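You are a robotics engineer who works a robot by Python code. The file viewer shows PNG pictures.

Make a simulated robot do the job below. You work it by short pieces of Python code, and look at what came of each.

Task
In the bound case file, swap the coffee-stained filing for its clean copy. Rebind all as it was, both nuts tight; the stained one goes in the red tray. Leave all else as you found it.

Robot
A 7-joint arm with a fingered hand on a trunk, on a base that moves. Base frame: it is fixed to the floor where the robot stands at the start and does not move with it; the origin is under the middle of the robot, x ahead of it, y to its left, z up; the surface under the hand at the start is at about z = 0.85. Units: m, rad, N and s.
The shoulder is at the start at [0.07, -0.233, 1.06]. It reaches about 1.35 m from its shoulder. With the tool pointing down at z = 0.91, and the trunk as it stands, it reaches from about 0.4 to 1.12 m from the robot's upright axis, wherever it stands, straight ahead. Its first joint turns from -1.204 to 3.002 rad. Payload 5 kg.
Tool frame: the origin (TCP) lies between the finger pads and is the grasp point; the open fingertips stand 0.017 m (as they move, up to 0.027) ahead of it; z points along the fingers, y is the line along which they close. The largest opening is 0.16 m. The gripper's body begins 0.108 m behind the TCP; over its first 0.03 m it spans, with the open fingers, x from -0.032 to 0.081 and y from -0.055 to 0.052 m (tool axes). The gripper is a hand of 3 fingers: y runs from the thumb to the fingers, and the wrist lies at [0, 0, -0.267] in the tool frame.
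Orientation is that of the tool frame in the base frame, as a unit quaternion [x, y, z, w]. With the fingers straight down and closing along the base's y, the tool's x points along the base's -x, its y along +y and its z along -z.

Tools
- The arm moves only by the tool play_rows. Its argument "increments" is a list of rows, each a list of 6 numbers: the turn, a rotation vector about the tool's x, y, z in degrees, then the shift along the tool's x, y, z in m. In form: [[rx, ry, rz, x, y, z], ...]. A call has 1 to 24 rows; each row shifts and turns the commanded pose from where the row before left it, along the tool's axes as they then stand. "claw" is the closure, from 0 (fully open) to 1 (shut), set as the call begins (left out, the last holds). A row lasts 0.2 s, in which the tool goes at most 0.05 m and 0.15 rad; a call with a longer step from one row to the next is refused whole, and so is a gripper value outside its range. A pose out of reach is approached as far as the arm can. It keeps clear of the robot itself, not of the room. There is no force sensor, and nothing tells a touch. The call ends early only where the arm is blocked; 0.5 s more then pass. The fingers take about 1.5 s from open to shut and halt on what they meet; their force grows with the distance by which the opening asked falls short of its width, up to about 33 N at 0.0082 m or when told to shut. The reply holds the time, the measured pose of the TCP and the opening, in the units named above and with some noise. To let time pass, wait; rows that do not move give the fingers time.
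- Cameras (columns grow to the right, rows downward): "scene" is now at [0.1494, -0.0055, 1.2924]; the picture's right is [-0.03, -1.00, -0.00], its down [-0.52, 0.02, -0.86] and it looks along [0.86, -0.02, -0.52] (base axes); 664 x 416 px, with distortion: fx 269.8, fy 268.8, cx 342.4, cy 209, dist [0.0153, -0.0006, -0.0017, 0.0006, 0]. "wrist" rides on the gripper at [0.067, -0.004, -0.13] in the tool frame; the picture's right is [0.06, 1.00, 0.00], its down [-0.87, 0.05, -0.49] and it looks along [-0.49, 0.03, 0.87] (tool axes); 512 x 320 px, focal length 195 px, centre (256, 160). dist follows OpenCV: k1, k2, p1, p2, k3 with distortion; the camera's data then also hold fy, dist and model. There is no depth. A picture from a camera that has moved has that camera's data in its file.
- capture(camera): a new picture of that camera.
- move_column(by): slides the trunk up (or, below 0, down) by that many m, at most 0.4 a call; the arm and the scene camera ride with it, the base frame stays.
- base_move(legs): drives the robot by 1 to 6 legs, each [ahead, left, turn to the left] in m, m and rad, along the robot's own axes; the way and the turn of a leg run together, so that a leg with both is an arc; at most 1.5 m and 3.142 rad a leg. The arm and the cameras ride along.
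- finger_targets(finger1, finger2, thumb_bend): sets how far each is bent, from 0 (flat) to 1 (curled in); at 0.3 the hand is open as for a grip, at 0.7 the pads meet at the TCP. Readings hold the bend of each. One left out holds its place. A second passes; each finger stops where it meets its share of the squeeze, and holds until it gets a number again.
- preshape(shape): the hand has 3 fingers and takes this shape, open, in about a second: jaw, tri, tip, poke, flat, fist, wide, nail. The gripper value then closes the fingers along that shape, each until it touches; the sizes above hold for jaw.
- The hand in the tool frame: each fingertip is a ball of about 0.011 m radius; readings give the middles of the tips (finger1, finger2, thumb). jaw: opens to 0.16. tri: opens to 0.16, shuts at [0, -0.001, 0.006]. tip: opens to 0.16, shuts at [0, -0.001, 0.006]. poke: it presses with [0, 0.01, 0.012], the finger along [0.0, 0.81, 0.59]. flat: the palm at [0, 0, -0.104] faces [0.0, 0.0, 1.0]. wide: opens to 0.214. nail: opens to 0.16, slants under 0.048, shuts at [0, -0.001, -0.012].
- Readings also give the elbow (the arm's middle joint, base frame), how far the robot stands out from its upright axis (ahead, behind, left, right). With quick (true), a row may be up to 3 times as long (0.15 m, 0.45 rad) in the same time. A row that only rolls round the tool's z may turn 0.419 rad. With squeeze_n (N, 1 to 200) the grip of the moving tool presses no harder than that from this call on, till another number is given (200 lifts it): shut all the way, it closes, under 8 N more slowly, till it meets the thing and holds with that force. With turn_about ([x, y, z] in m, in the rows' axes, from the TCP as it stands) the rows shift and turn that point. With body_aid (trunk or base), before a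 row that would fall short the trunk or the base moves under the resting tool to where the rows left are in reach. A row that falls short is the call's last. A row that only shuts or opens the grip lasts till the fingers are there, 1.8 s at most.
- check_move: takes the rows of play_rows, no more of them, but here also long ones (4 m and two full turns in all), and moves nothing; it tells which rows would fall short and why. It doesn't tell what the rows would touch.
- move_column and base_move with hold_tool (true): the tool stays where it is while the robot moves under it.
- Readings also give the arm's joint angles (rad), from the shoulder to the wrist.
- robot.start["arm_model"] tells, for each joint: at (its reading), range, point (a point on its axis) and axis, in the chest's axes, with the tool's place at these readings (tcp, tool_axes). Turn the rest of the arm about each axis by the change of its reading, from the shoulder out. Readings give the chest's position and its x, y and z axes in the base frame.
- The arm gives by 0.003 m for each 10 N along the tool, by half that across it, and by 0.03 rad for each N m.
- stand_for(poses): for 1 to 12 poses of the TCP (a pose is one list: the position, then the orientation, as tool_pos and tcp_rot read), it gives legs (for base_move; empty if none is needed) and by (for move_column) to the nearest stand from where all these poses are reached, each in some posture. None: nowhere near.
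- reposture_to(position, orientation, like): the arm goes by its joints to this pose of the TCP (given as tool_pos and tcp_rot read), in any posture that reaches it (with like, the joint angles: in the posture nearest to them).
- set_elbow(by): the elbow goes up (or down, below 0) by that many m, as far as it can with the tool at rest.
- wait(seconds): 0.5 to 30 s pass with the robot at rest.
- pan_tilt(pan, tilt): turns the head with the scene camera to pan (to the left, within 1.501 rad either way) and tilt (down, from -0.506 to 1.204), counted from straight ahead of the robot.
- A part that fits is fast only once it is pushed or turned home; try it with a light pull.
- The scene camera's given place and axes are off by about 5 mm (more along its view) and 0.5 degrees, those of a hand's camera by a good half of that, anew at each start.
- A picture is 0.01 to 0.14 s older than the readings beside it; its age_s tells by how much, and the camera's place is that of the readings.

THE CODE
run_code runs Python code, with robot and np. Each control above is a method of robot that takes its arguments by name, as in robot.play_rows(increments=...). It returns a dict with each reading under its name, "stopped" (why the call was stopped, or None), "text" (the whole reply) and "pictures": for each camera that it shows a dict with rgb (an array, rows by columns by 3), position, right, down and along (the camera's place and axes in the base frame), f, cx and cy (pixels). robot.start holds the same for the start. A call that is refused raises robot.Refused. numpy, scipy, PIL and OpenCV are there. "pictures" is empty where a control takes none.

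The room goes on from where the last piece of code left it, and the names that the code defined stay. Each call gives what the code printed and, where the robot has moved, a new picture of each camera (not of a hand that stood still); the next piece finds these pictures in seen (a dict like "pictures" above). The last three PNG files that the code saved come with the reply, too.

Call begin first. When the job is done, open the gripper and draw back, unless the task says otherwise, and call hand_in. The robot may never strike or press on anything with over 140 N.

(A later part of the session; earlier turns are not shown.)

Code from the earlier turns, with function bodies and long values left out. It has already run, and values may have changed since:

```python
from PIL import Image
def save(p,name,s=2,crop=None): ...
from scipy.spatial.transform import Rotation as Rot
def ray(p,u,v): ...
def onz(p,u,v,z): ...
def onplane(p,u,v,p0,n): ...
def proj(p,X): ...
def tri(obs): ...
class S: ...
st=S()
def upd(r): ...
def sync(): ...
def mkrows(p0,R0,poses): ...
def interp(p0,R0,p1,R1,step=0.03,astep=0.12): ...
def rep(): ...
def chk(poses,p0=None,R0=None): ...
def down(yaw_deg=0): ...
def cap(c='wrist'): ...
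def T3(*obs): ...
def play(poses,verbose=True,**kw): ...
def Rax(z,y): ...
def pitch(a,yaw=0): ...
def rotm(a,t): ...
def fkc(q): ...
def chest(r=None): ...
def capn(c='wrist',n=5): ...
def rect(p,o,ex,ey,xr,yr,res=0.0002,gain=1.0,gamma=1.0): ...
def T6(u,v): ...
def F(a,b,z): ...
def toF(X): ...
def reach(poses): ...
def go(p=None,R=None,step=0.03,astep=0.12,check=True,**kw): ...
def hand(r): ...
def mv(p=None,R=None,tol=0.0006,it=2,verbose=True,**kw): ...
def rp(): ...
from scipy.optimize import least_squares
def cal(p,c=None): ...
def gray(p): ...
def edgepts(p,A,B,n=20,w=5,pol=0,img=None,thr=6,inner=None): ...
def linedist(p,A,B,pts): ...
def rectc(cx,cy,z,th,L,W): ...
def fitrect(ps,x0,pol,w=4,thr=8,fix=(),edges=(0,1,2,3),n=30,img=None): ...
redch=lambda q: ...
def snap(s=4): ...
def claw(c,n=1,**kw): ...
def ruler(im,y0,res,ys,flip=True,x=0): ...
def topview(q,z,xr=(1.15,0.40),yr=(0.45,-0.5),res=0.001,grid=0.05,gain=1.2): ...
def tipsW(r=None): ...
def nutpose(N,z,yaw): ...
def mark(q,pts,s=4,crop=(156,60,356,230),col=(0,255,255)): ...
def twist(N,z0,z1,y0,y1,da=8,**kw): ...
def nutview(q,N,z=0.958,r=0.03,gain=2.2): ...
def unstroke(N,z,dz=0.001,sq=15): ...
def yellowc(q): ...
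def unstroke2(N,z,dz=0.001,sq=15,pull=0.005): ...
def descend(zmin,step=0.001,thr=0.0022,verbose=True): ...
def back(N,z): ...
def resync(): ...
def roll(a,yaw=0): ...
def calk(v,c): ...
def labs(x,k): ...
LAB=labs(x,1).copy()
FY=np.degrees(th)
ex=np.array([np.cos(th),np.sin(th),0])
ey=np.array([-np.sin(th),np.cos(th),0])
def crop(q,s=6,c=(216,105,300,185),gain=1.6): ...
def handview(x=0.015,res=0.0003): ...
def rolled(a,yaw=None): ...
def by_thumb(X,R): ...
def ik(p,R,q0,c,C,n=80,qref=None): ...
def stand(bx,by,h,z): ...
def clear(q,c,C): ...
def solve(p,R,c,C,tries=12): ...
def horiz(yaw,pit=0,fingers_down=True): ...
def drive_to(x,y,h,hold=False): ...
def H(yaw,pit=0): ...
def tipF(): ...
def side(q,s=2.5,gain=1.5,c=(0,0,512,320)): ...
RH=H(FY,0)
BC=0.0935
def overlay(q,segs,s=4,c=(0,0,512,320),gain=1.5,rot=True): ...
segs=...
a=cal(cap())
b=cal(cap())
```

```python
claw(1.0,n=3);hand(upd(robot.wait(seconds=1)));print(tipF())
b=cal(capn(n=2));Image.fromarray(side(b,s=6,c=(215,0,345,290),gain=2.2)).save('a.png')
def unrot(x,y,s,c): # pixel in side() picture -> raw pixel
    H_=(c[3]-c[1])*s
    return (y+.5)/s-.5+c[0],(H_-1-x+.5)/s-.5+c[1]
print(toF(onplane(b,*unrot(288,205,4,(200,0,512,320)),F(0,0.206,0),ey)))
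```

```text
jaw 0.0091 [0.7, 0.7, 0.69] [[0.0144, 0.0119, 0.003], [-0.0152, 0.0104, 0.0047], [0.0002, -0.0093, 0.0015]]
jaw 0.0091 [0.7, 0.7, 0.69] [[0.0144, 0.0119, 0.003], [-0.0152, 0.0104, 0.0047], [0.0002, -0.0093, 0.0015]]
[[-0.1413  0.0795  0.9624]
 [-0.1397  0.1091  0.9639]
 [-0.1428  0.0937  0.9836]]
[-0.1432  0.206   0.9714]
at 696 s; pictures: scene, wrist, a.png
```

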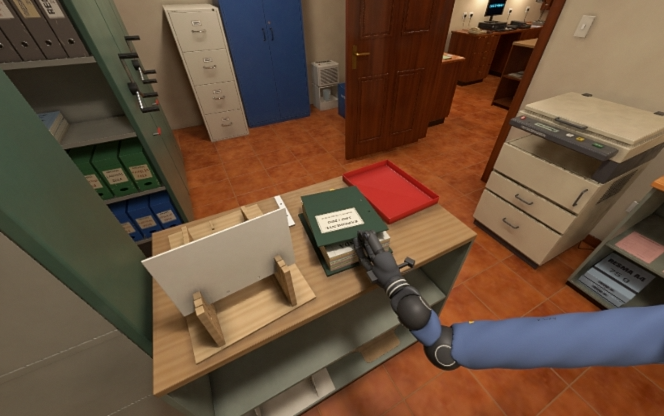

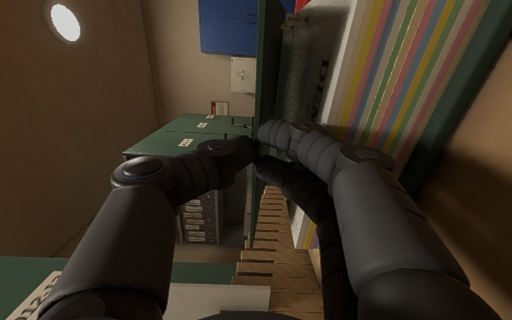

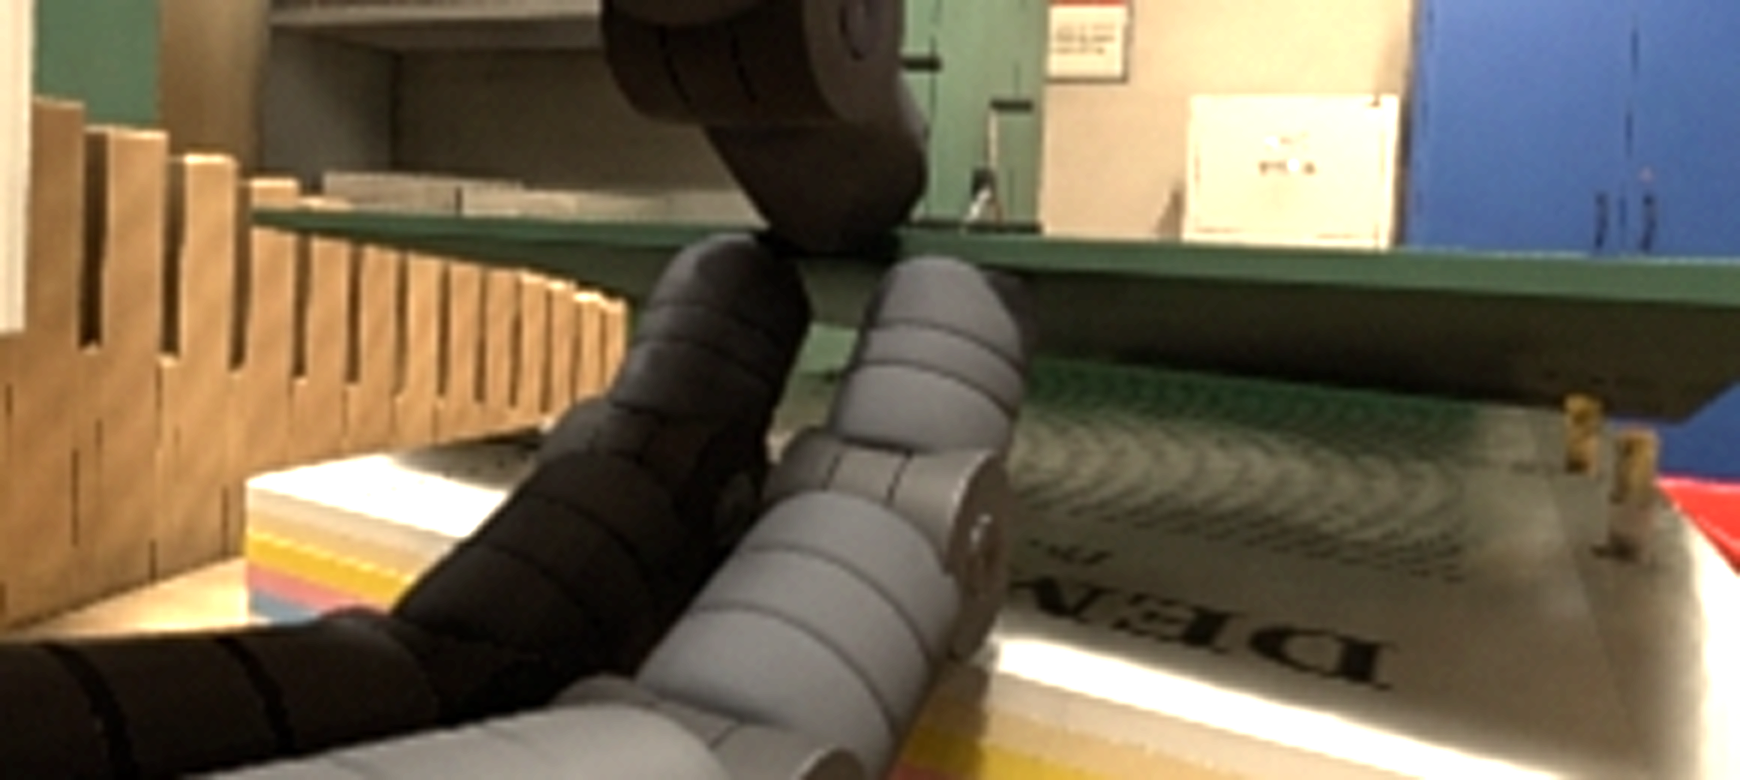

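```python
z=st.dp[2]
mv(F(-0.143,BC+0.012,z+0.002),RH,it=0,step=0.003);hand(st.r)
mv(F(-0.150,BC+0.032,z+0.002),RH,it=0,step=0.003);hand(st.r)
b=cal(cap());Image.fromarray(side(b,s=6,c=(215,0,345,290),gain=2.2)).save('a.png')
```

```text
t 696.9 p [0.5843 0.0809 0.9772] err [ 1.1 -0.4  2.1] rerr [-0.07  0.17 -0.17] off [-1.8 -1.1 -0.5] gap 0.0087 q [1.051, 0.611, -2.023, 2.115, 1.073, -0.557, -2.498]
jaw 0.0087 [0.7, 0.7, 0.69] [[0.0144, 0.0119, 0.003], [-0.0151, 0.0112, 0.0057], [0.0001, -0.0087, 0.0019]]
t 699.0 p [0.5724 0.101  0.9759] err [-1.4  0.7  0.9] rerr [-0.01  0.23  0.12] off [-1.8 -1.1 -0.5] gap 0.0002 q [1.026, 0.588, -2.026, 2.133, 1.112, -0.559, -2.553]
jaw 0.0002 [0.72, 0.72, 0.72] [[0.0149, 0.004, 0.0049], [-0.015, 0.0039, 0.0053], [0.0001, -0.003, 0.0021]]
at 699 s; pictures: scene, wrist, a.png
```

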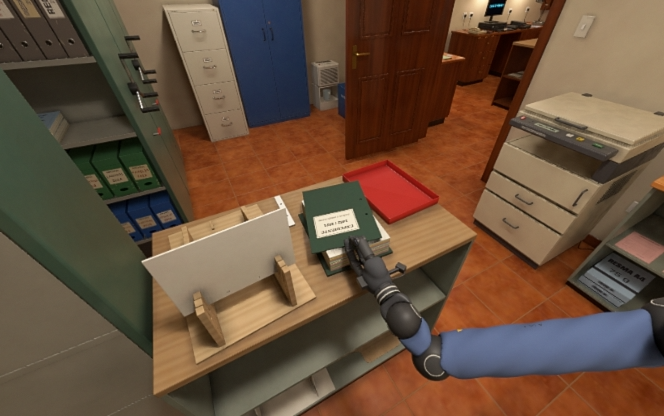

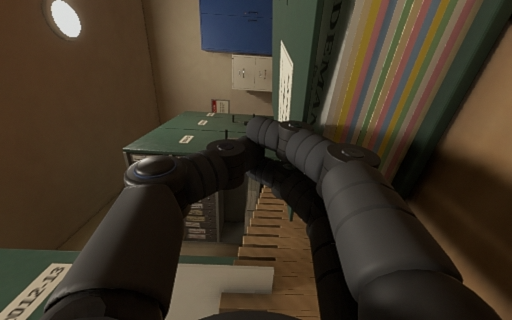

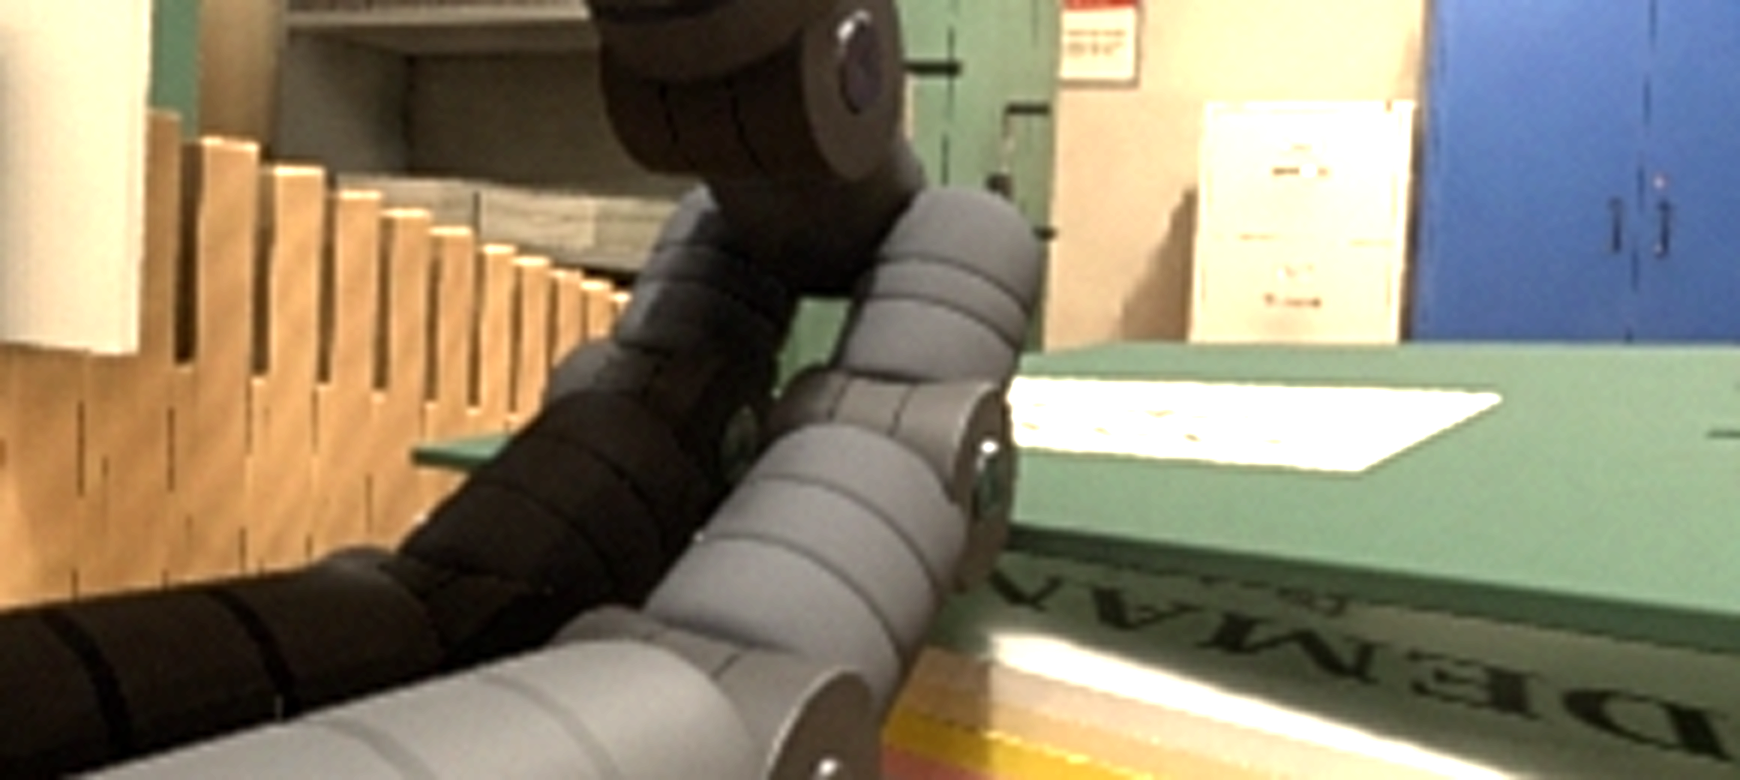

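```python
mv(F(-0.20,BC+0.03,1.0),RH,it=0,step=0.01)
mv([0.52,0.06,1.06],H(7,0),it=0);mv([0.52,0.03,1.08],H(7,45),it=0);mv([0.54,0.03,1.10],down(97),it=0)
claw(0.3)
mv(F(0.0,0.08,1.09),down(7),it=0);upd(robot.wait(seconds=0.5))
c1=cal(capn(n=2));save(c1,'a.png',2.5)
mv(F(0.14,0.08,1.06),down(7),it=0);upd(robot.wait(seconds=0.5))
c2=cal(capn(n=2));save(c2,'b.png',2.5)
```

```text
t 700.7 p [0.5229 0.0922 1.0008] err [-1.6 -0.   0.8] rerr [-0.13  0.22  0.23] off [-1.8 -1.1 -0.5] gap 0.0002 q [1.009, 0.654, -2.04, 2.257, 1.159, -0.546, -2.653]
t 701.7 p [0.5185 0.059  1.0603] err [-1.5 -1.   0.3] rerr [-0.02  0.34  0.22] off [-1.8 -1.1 -0.5] gap 0.0002 q [1.11, 0.737, -2.037, 2.346, 1.098, -0.602, -2.595]
t 704.4 p [0.5193 0.0299 1.0798] err [-0.7 -0.1 -0.2] rerr [-0.27  0.25  0.18] off [-1.8 -1.1 -0.5] gap 0.0002 q [1.864, 0.646, -1.943, 2.381, -0.838, -0.646, -0.651]
t 706.3 p [0.5391 0.0299 1.0995] err [-0.9 -0.1 -0.5] rerr [-0.1   0.24  0.13] off [-1.8 -1.1 -0.5] gap 0.0002 q [2.025, 0.319, -1.941, 1.911, -1.225, 0.33, -0.632]
jaw 0.1105 [0.42, 0.42, 0.43] [[0.0156, 0.0673, 0.0061], [-0.015, 0.067, 0.0065], [-0.0006, -0.0677, 0.0048]]
t 711.8 p [0.7265 0.0724 1.0925] err [-1.8 -1.   2.5] rerr [-0.13  0.22 -0.  ] off [-1.8 -1.1 -0.5] gap 0.1105 q [1.948, 0.019, -1.991, 1.363, -1.248, 0.449, 0.709]
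t 714.6 p [0.8665 0.0898 1.062 ] err [-0.7 -0.6  2. ] rerr [-0.13  0.22  0.22] off [-1.8 -1.1 -0.5] gap 0.1105 q [1.829, -0.311, -2.196, 0.695, -1.286, 0.686, 0.398]
at 715 s; pictures: scene, wrist, a.png, b.png
```

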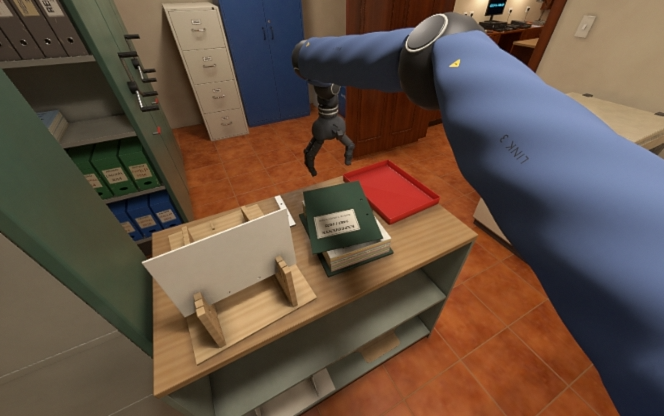

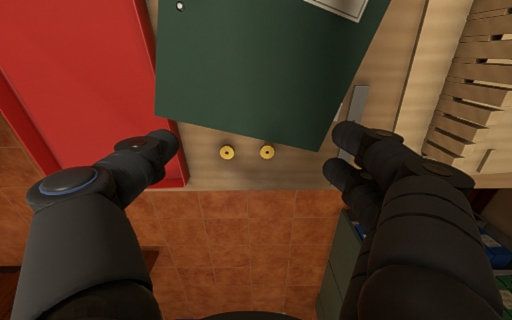

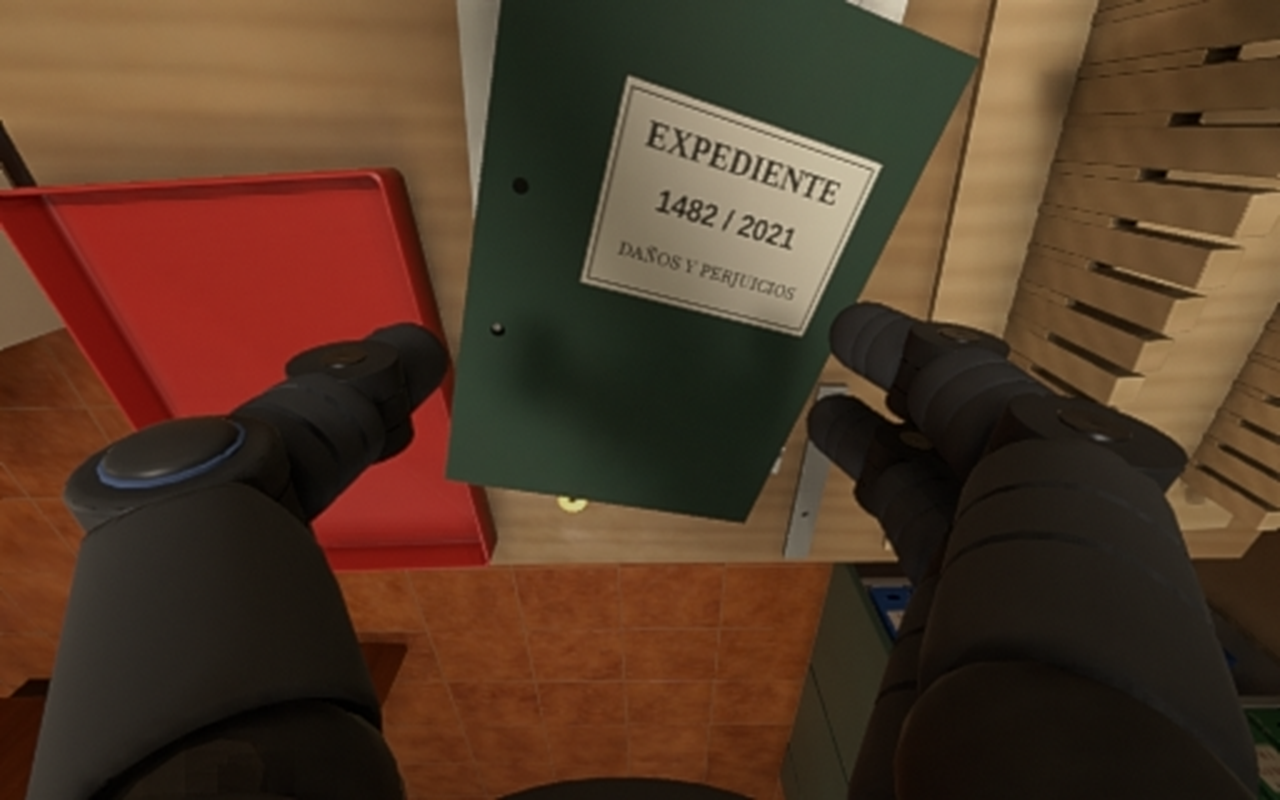

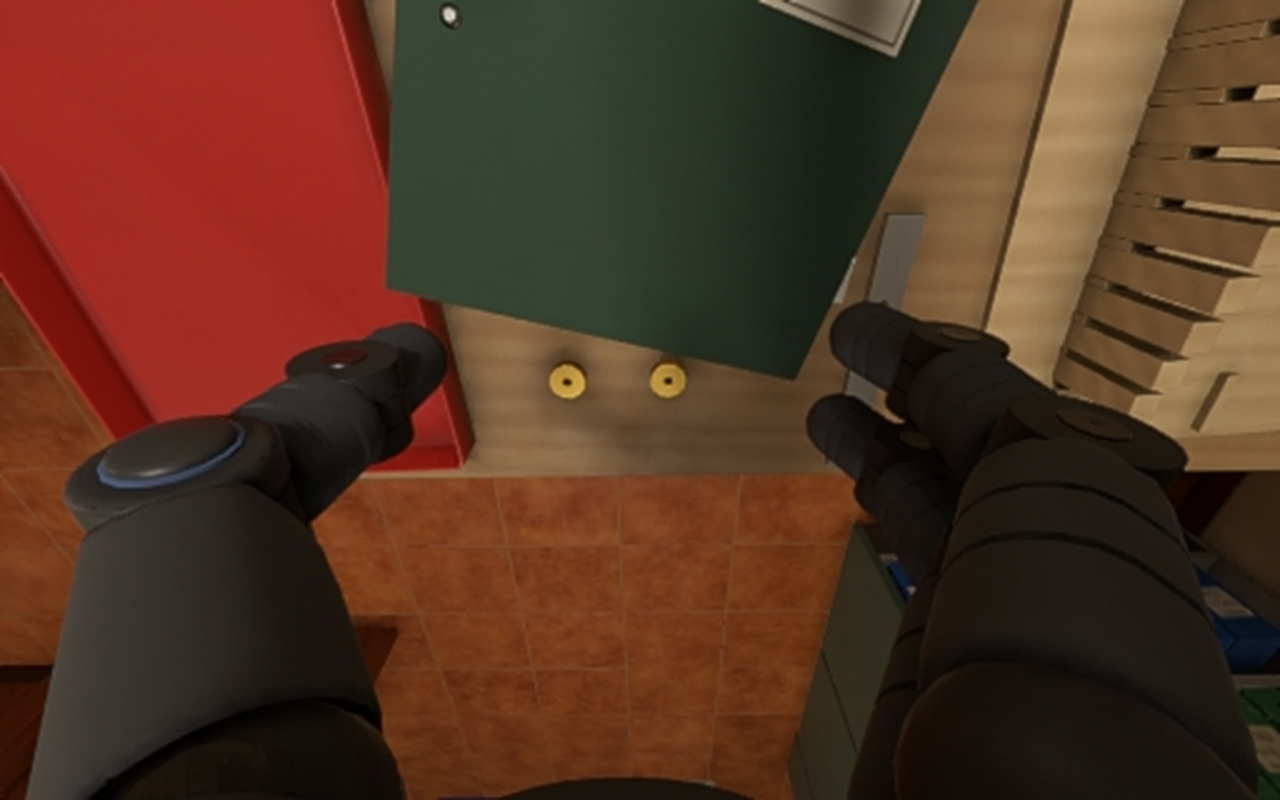

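```python
def quad_pose(q,uv,L,W):
    obj=np.array([[-L/2,-W/2,0],[L/2,-W/2,0],[L/2,W/2,0],[-L/2,W/2,0]])
    def res(x): return (proj(q,Rot.from_rotvec(x[3:]).apply(obj)+x[:3])-np.array(uv)).ravel()
    s=least_squares(res,np.r_[onz(q,*np.mean(uv,0),0.935),0,0,0.0],x_scale=0.01);return s.x,s.fun
x_,f_=quad_pose(c1,np.array([(627,75),(580,281),(802,337),(883,165)])/2.5-0.3,0.1004,0.1406)
Rc=Rot.from_rotvec(x_[3:]);print(toF(x_[:3]),Rc.as_euler('zyx',degrees=True),f_)
lab0=toF(LAB[:3]);print(lab0)
def covpt(a,b): return toF(x_[:3]+Rc.apply([a-lab0[0],b-lab0[1],0]))
for n,(a_,b_) in dict(nearhole=(-0.04,0),farhole=(0.04,0),nearspine=(-0.155,-0.019),nearfore=(-0.155,0.206),farfore=(0.155,0.206),push=(-0.10,0.206)).items(): print(n,covpt(a_,b_))
```

```text
[-0.0216  0.1258  0.9422] [-5.2941 -0.3542 -5.6203] [-0.0191 -0.0147  0.0199  0.0015  0.0069 -0.0072 -0.003   0.0213]
[-0.0492  0.1116  0.9344]
nearhole [-0.0364  0.0153  0.9532]
farhole [ 0.0418 -0.0016  0.9544]
nearspine [-0.1528  0.0212  0.9533]
nearfore [-0.105   0.24    0.9315]
farfore [0.1979 0.1744 0.9362]
push [-0.0513  0.2284  0.9323]
at 715 s; pictures: none, as the robot has not moved
```

```python
r=upd(robot.base_move(legs=[[0,0,0.35]],hold_tool=True));print(r['stopped'],r['robot x, y, heading'],r['joint angles']);resync()
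claw(0.93)
def far_pt(ang):  # finger1 ball centre for cover angle ang (deg, 0 = square)
    c,s=np.cos(np.radians(ang)),np.sin(np.radians(ang));a_,b_=0.115+0.0100,0.175
    return 0.04+c*a_-s*b_,s*a_+c*b_
T1=np.array([0.015,0.012,0.005])
def by_tip(X,R,T=T1): return np.array(X)-R.apply(T)
Rg=down(FY)
print(reach([(by_tip(F(*far_pt(-17),0.97),Rg),Rg),(by_tip(F(*far_pt(-17),0.933),Rg),Rg),(by_tip(F(*far_pt(0),0.933),Rg),Rg)])[1])
mv(by_tip(F(*far_pt(-16),0.98),Rg),Rg,it=0);mv(by_tip(F(*far_pt(-16),0.933),Rg),Rg,it=1,step=0.008)
print(tipF());q=cal(cap());save(q,'a.png',2.5)
```

```text
None [-0.0726, 0.3449, -0.146] [1.894, 0.248, -2.119, 1.162, -1.26, 0.464, 0.618]
jaw 0.0111 [0.67, 0.67, 0.67] [[0.0152, 0.0157, 0.0066], [-0.0143, 0.0155, 0.0061], [-0.0003, -0.0182, 0.0045]]
every row is in reach
fingertips at the last pose, as now bent (base frame): [[0.881, 0.193, 0.931], [0.911, 0.197, 0.931], [0.9, 0.161, 0.932]]
t 724.1 p [0.9475 0.144  0.9835] err [ 2.6  2.  -1.5] rerr [ 0.12 -0.11 -0.22] off [0. 0. 0.] gap 0.0111 q [1.733, 0.007, -2.208, 0.723, -1.239, 0.572, 0.494]
t 726.9 p [0.9442 0.1417 0.9383] err [-0.7 -0.3  0.3] rerr [ 0.12 -0.11  0.35] off [-1.3 -1.7  0.7] gap 0.0111 q [1.681, 0.009, -2.204, 0.71, -1.206, 0.539, 0.492]
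[[0.2074 0.1371 0.9317]
 [0.2369 0.1371 0.9323]
 [0.2231 0.1033 0.9338]]
at 727 s; pictures: scene, wrist, a.png
```

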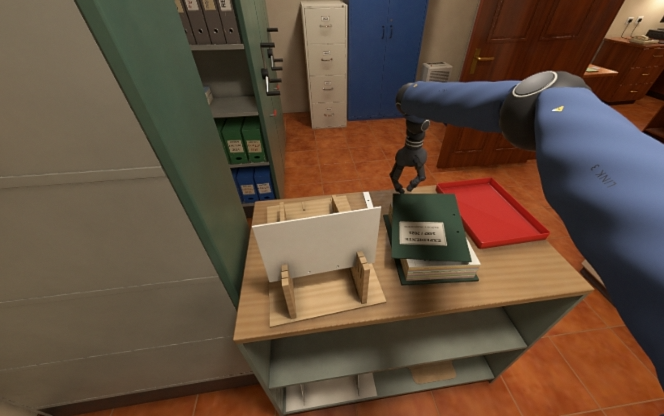

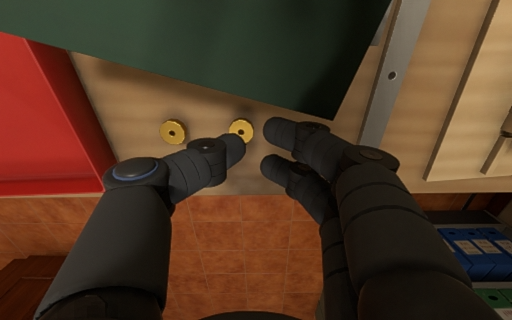

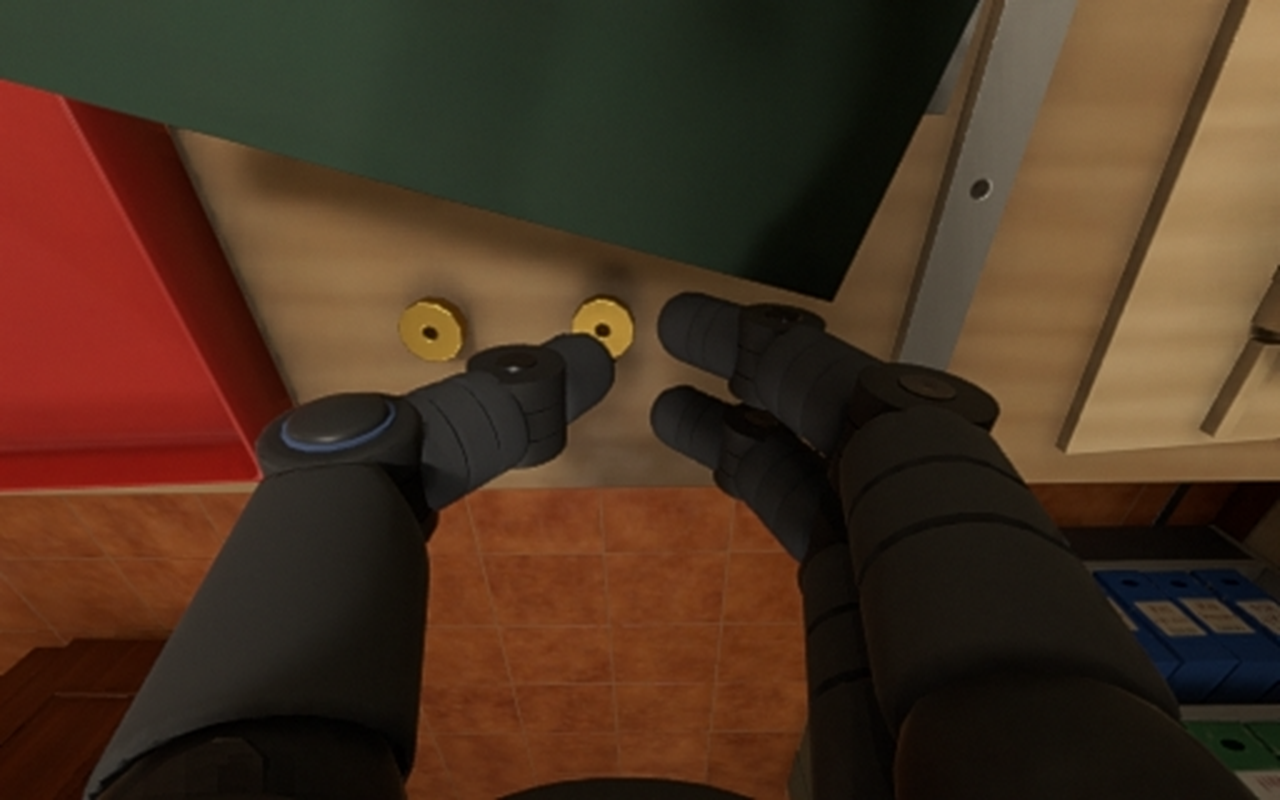

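```python
def arc(a0,a1,z=0.933,da=0.6):
    n=int(np.ceil(abs(a1-a0)/da));poses=[(by_tip(F(*far_pt(a0+(a1-a0)*k/n),z),Rg),Rg) for k in range(1,n+1)]
    play([(p+st.off,st.Roff*R) for p,R in poses],verbose=False);st.dp,st.dR=poses[-1];rp()
upd(robot.pan_tilt(pan=-0.15,tilt=0.7))
def scrop(X,r=45,s=6,n=2,gain=1.4):
    p=capn('scene',n);u,v=proj(p,X)[0].astype(int);return crop(p,s=s,c=(u-r,v-r,u+r,v+r),gain=gain)
i0=scrop(F(0,0.06,0.93),r=55,s=5)
arc(-16,-6);i1=scrop(F(0,0.06,0.93),r=55,s=5)
arc(-6,-1.0);i2=scrop(F(0,0.06,0.93),r=55,s=5)
Image.fromarray(np.hstack([i0,i1,i2])).save('a.png')
```

```text
t 731.9 p [0.9165 0.166  0.9386] err [0.5 0.1 0.6] rerr [ 0.24 -0.1   0.23] off [-1.3 -1.7  0.7] gap 0.0111 q [1.702, 0.061, -2.15, 0.883, -1.187, 0.452, 0.597]
t 734.1 p [0.9    0.1758 0.9383] err [-0.1 -0.1  0.3] rerr [ 0.12 -0.11  0.23] off [-1.3 -1.7  0.7] gap 0.0117 q [1.71, 0.086, -2.121, 0.962, -1.187, 0.41, 0.642]
at 734 s; pictures: scene, wrist, a.png
```

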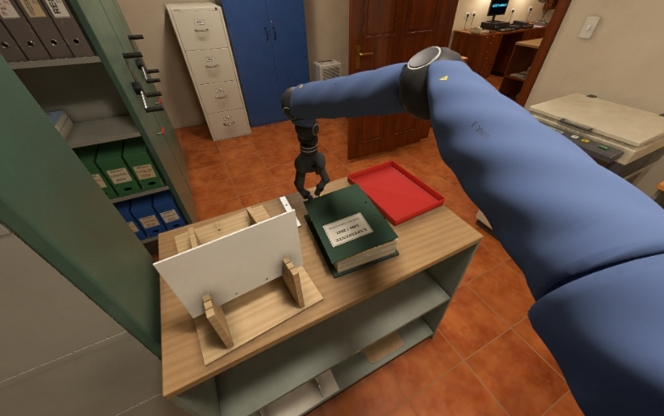

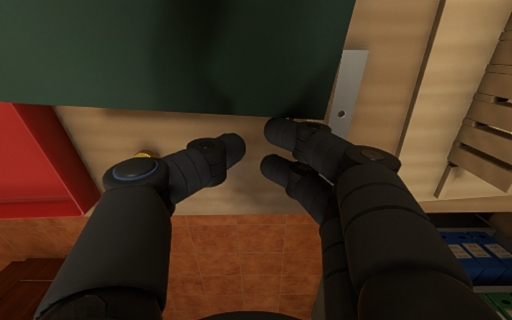

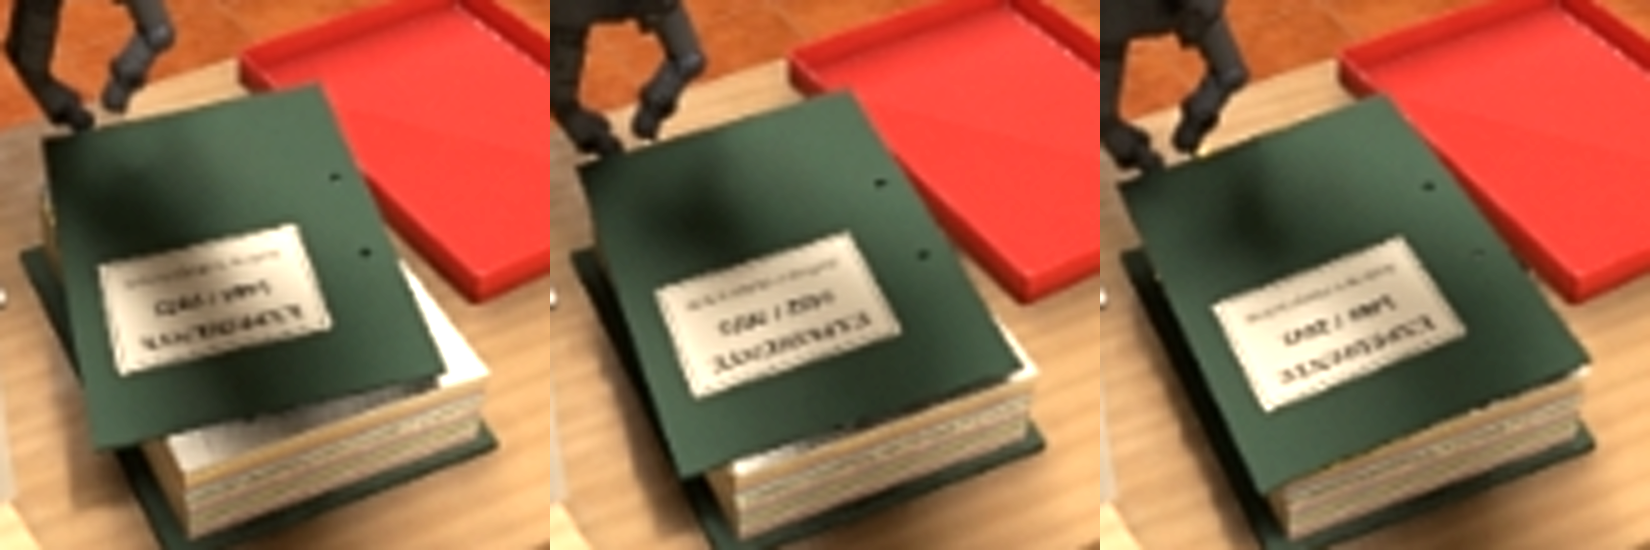

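```python
arc(-1.0,0.3,da=0.3);i0=scrop(F(0,0.06,0.93),r=55,s=5)
mv(st.dp+ex*0.008,it=0,step=0.004);mv(st.dp+[0,0,0.06],it=0)
mv(F(0.05,0.03,0.995),down(FY),it=0);upd(robot.wait(seconds=0.5))
c1=cal(capn(n=2));save(c1,'b.png',3)
Image.fromarray(i0).save('a.png')
```

```text
t 735.6 p [0.8953 0.1783 0.9378] err [-0.5  0.1 -0.2] rerr [ 0.12 -0.11  0.23] off [-1.3 -1.7  0.7] gap 0.0111 q [1.712, 0.094, -2.114, 0.984, -1.189, 0.4, 0.654]
t 736.3 p [0.9036 0.1803 0.938 ] err [-0.2  1.1 -0. ] rerr [0.23 0.01 0.23] off [-1.3 -1.7  0.7] gap 0.0112 q [1.707, 0.075, -2.122, 0.941, -1.192, 0.419, 0.634]
t 737.3 p [0.9038 0.1787 0.9972] err [ 0.  -0.5 -0.8] rerr [ 0.24 -0.1   0.35] off [-1.3 -1.7  0.7] gap 0.011 q [1.768, 0.084, -2.096, 0.962, -1.25, 0.443, 0.621]
t 739.8 p [0.7824 0.0281 0.9956] err [-1.6 -1.8  0.6] rerr [ 0.24 -0.1   0.23] off [-1.3 -1.7  0.7] gap 0.011 q [1.85, 0.459, -2.07, 1.443, -1.229, 0.288, 0.696]
at 740 s; pictures: scene, wrist, b.png, a.png
```

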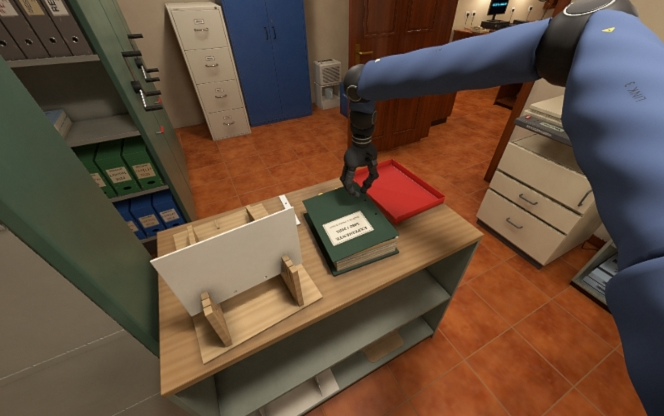

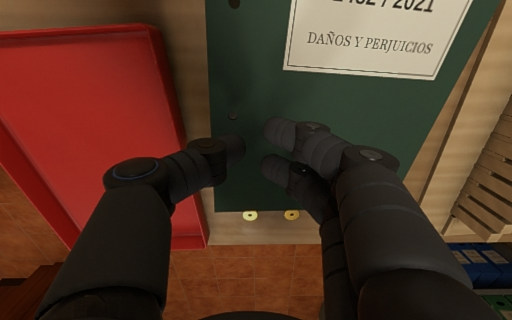

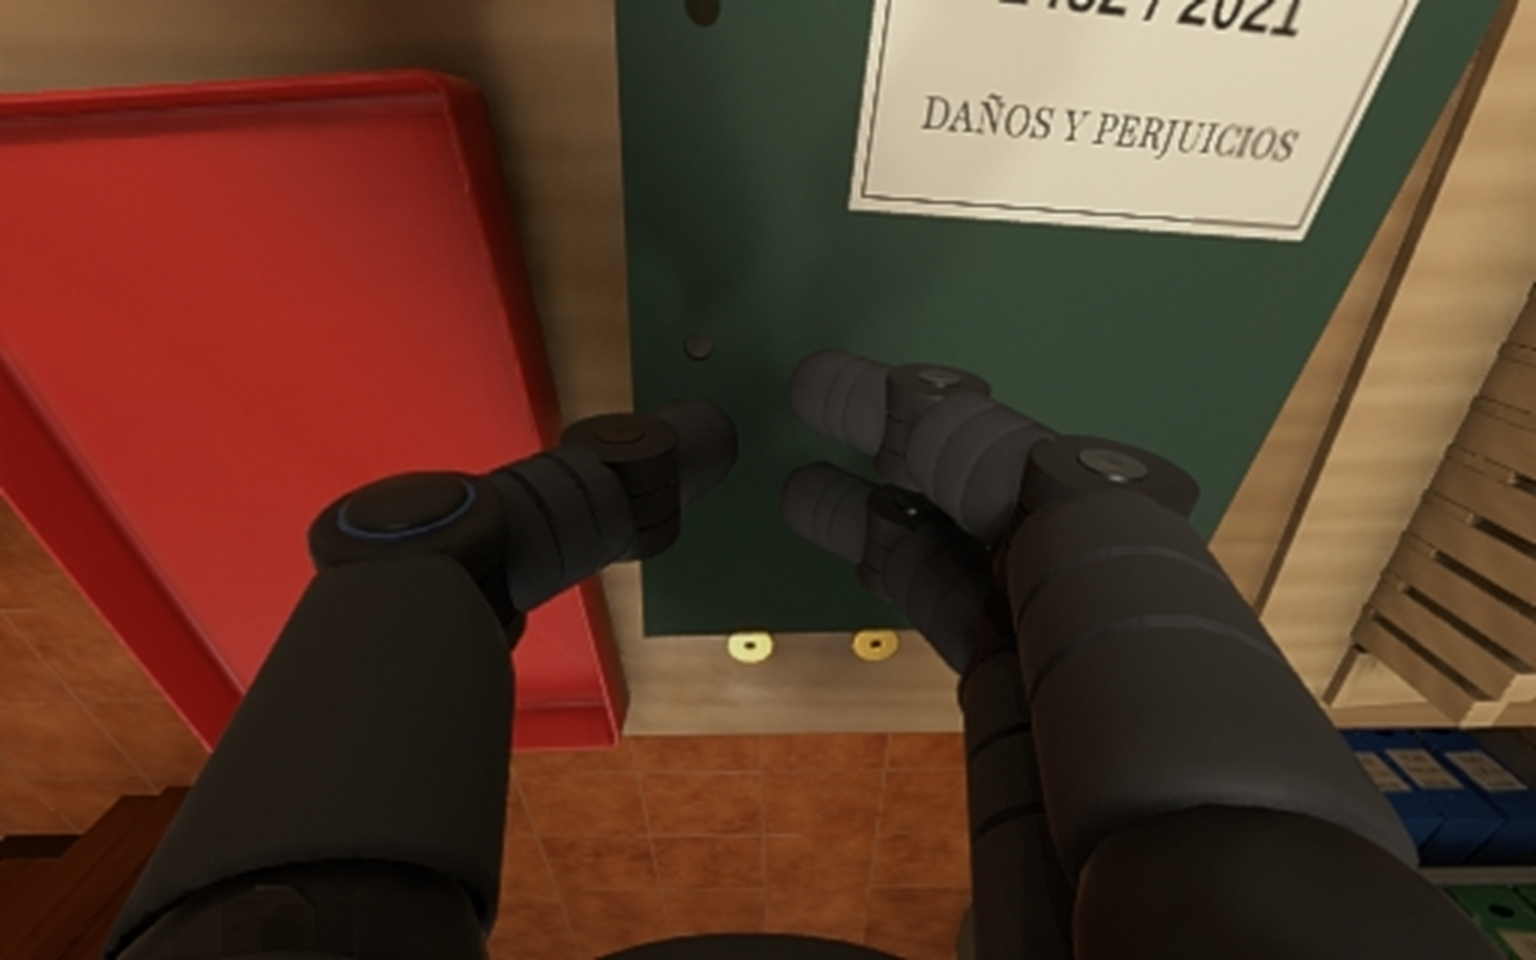

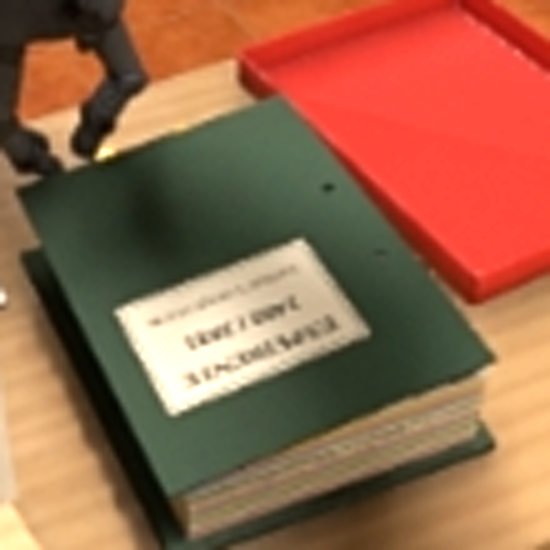

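```python
def fitplate(qs,x0,L,W,pol,thr=12,w0=8,img=None,edges=(0,1,2,3),prior=None,n=25,verbose=True):
    obj=np.array([[-L/2,-W/2,0],[L/2,-W/2,0],[L/2,W/2,0],[-L/2,W/2,0]]);x=np.array(x0,float)
    cs=lambda x:Rot.from_rotvec(x[3:]).apply(obj)+x[:3]
    prior=np.array([.05,.05,.05,.5,.5,.5]) if prior is None else np.array(prior)
    for w in(w0,4,2.5):
        c=cs(x);obs=[[edgepts(q,c[i],c[(i+1)%4],n=n,pol=pol,w=w,inner=x[:3],thr=thr,img=None if img is None else img(q)) if i in edges else [] for i in range(4)] for q in qs]
        def res(y):
            c=cs(y);return np.r_[np.concatenate([linedist(q,c[i],c[(i+1)%4],o[i]) for q,o in zip(qs,obs) for i in range(4) if len(o[i])]),(y-x0)/prior]
        s=least_squares(res,x,loss='cauchy',f_scale=0.4,x_scale=0.002);x=s.x
    if verbose: print('plate',toF(x[:3]),'yaw,pitch,roll',np.round(Rot.from_rotvec(x[3:]).as_euler('ZYX',degrees=True),2),'med',round(np.median(abs(s.fun)),2),[[len(e) for e in o] for o in obs])
    return x
mv(F(-0.05,0.07,1.03),down(FY),it=0);claw(0.0);upd(robot.wait(seconds=0.5))
c2=cal(capn(n=2));save(c2,'a.png',2.5)
x_=fitplate([c2],np.r_[F(-0.055,0.113,0.942),(Rot.from_euler('ZYX',[7,0,-5.6],degrees=True)).as_rotvec()],0.1004,0.1406,1,w0=12);Rc=Rot.from_rotvec(x_[3:])
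for n,(a_,b_) in dict(nearhole=(-0.04,0),farhole=(0.04,0),nearspine=(-0.155,-0.019),nearfore=(-0.155,0.206),farfore=(0.155,0.206),farmid=(0.155,0.093)).items(): print(n,covpt(a_,b_))
```

```text
t 742.3 p [0.6789 0.0576 1.03  ] err [-1.   0.2  0. ] rerr [ 0.12 -0.11  0.23] off [-1.3 -1.7  0.7] gap 0.011 q [1.913, 0.564, -2.019, 1.765, -1.258, 0.227, 0.895]
jaw 0.1595 [0.3, 0.3, 0.3] [[0.0155, 0.0894, 0.006], [-0.0147, 0.0899, 0.0063], [-0.0009, -0.0929, 0.0053]]
plate [-0.0521  0.1198  0.9417] yaw,pitch,roll [ 6.63 -0.01 -6.31] med 0.07 [[25, 25, 25, 25]]
nearhole [-0.0437  0.0088  0.9539]
farhole [0.0363 0.0083 0.9539]
nearspine [-0.1588 -0.0093  0.956 ]
nearfore [-0.1574  0.2143  0.9313]
farfore [0.1526 0.2124 0.9313]
farmid [0.1519 0.1001 0.9437]
at 744 s; pictures: scene, wrist, a.png
```

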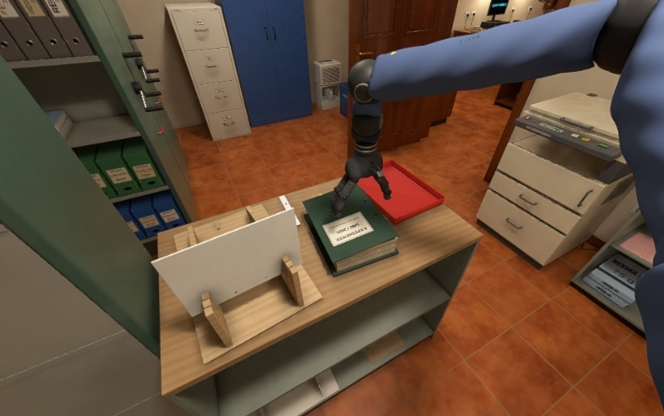

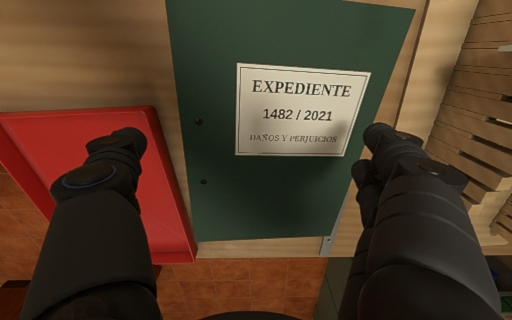

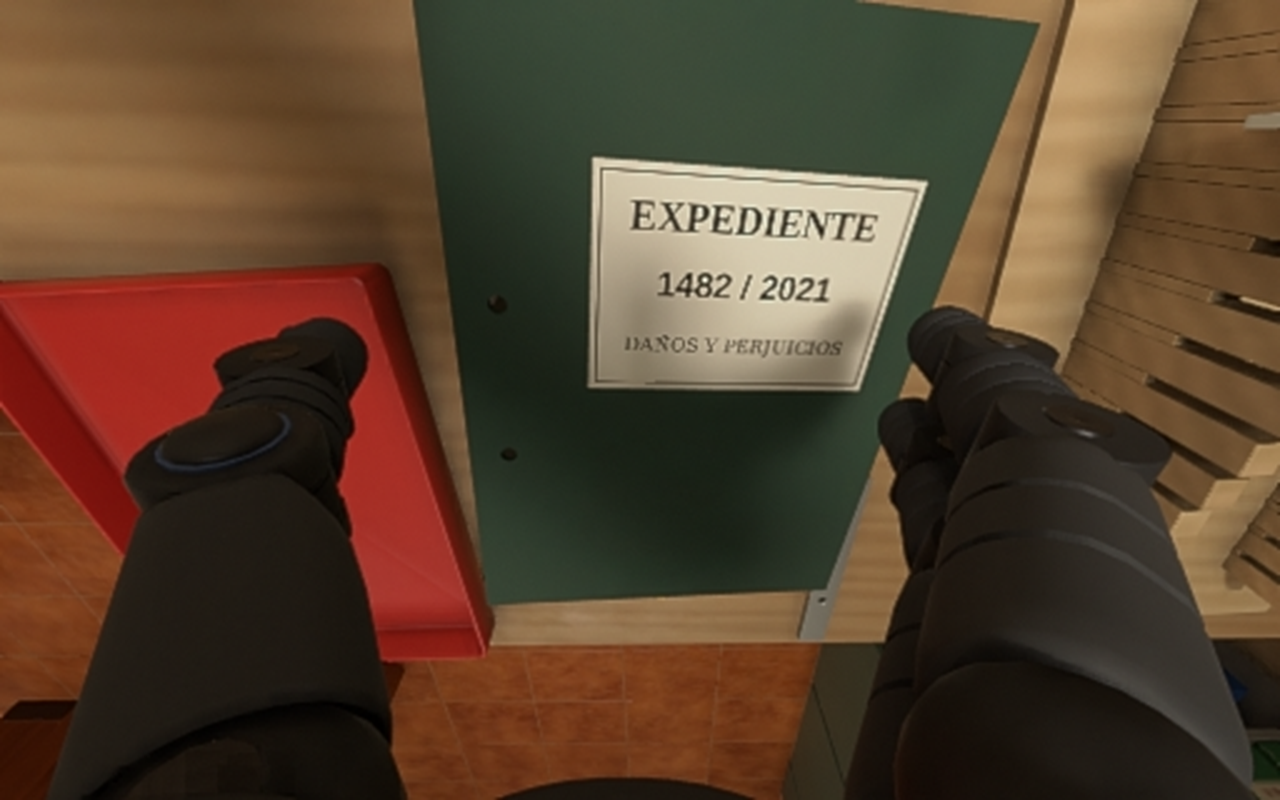

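```python
mv(F(0.10,0.105,1.01),down(FY-7.5),it=0)
hand(upd(robot.preshape(shape='nail')));claw(0.7)
mv(F(0.185,0.105,0.99),it=0);mv(F(0.185,0.105,0.930),it=2,step=0.01);print(tipF())
i0=scrop(F(0,0.06,0.93),r=55,s=5)
mv(F(0.155,0.105,0.930),it=0,step=0.003);i1=scrop(F(0,0.06,0.93),r=55,s=5)
q=cal(cap());save(q,'b.png',2)
mv(F(0.132,0.105,0.930),it=0,step=0.003);i2=scrop(F(0,0.06,0.93),r=55,s=5)
Image.fromarray(np.hstack([i0,i1,i2])).save('a.png')
```

```text
t 746.1 p [0.8231 0.1102 1.0095] err [-1.4 -0.2 -0.5] rerr [-0.11  0.23  0.05] off [-1.3 -1.7  0.7] gap 0.1595 q [1.824, 0.311, -2.025, 1.307, -1.272, 0.325, 0.845]
nail 0.1595 [0.3, 0.3, 0.3] [[0.0155, 0.0894, 0.006], [-0.0149, 0.0911, 0.0065], [-0.0009, -0.0929, 0.0053]]
nail 0.0484 [0.62, 0.62, 0.47] [[0.015, 0.034, -0.012], [-0.015, 0.0339, -0.0121], [-0.0008, -0.0352, -0.013]]
t 750.8 p [0.9077 0.1217 0.9881] err [-1.1  1.  -1.9] rerr [-0.11  0.12  0.17] off [-1.3 -1.7  0.7] gap 0.0486 q [1.761, 0.14, -2.094, 0.942, -1.269, 0.436, 0.674]
t 753.4 p [0.9094 0.1213 0.9301] err [0.6 0.6 0.1] rerr [-0.11  0.    0.17] off [ 0.2 -0.9  0.6] gap 0.0486 q [1.686, 0.126, -2.108, 0.906, -1.213, 0.401, 0.677]
[[0.1751 0.1412 0.942 ]
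 [0.2048 0.1372 0.9421]
 [0.1815 0.0693 0.9434]]
t 755.6 p [0.8794 0.1178 0.9296] err [ 0.3  0.7 -0.4] rerr [-0.11  0.    0.17] off [ 0.2 -0.9  0.6] gap 0.0486 q [1.702, 0.197, -2.072, 1.054, -1.211, 0.335, 0.742]
t 757.7 p [0.8568 0.1146 0.93  ] err [0.6 0.3 0. ] rerr [0.   0.11 0.05] off [ 0.2 -0.9  0.6] gap 0.0486 q [1.709, 0.244, -2.049, 1.15, -1.211, 0.297, 0.784]
at 758 s; pictures: scene, wrist, b.png, a.png
```

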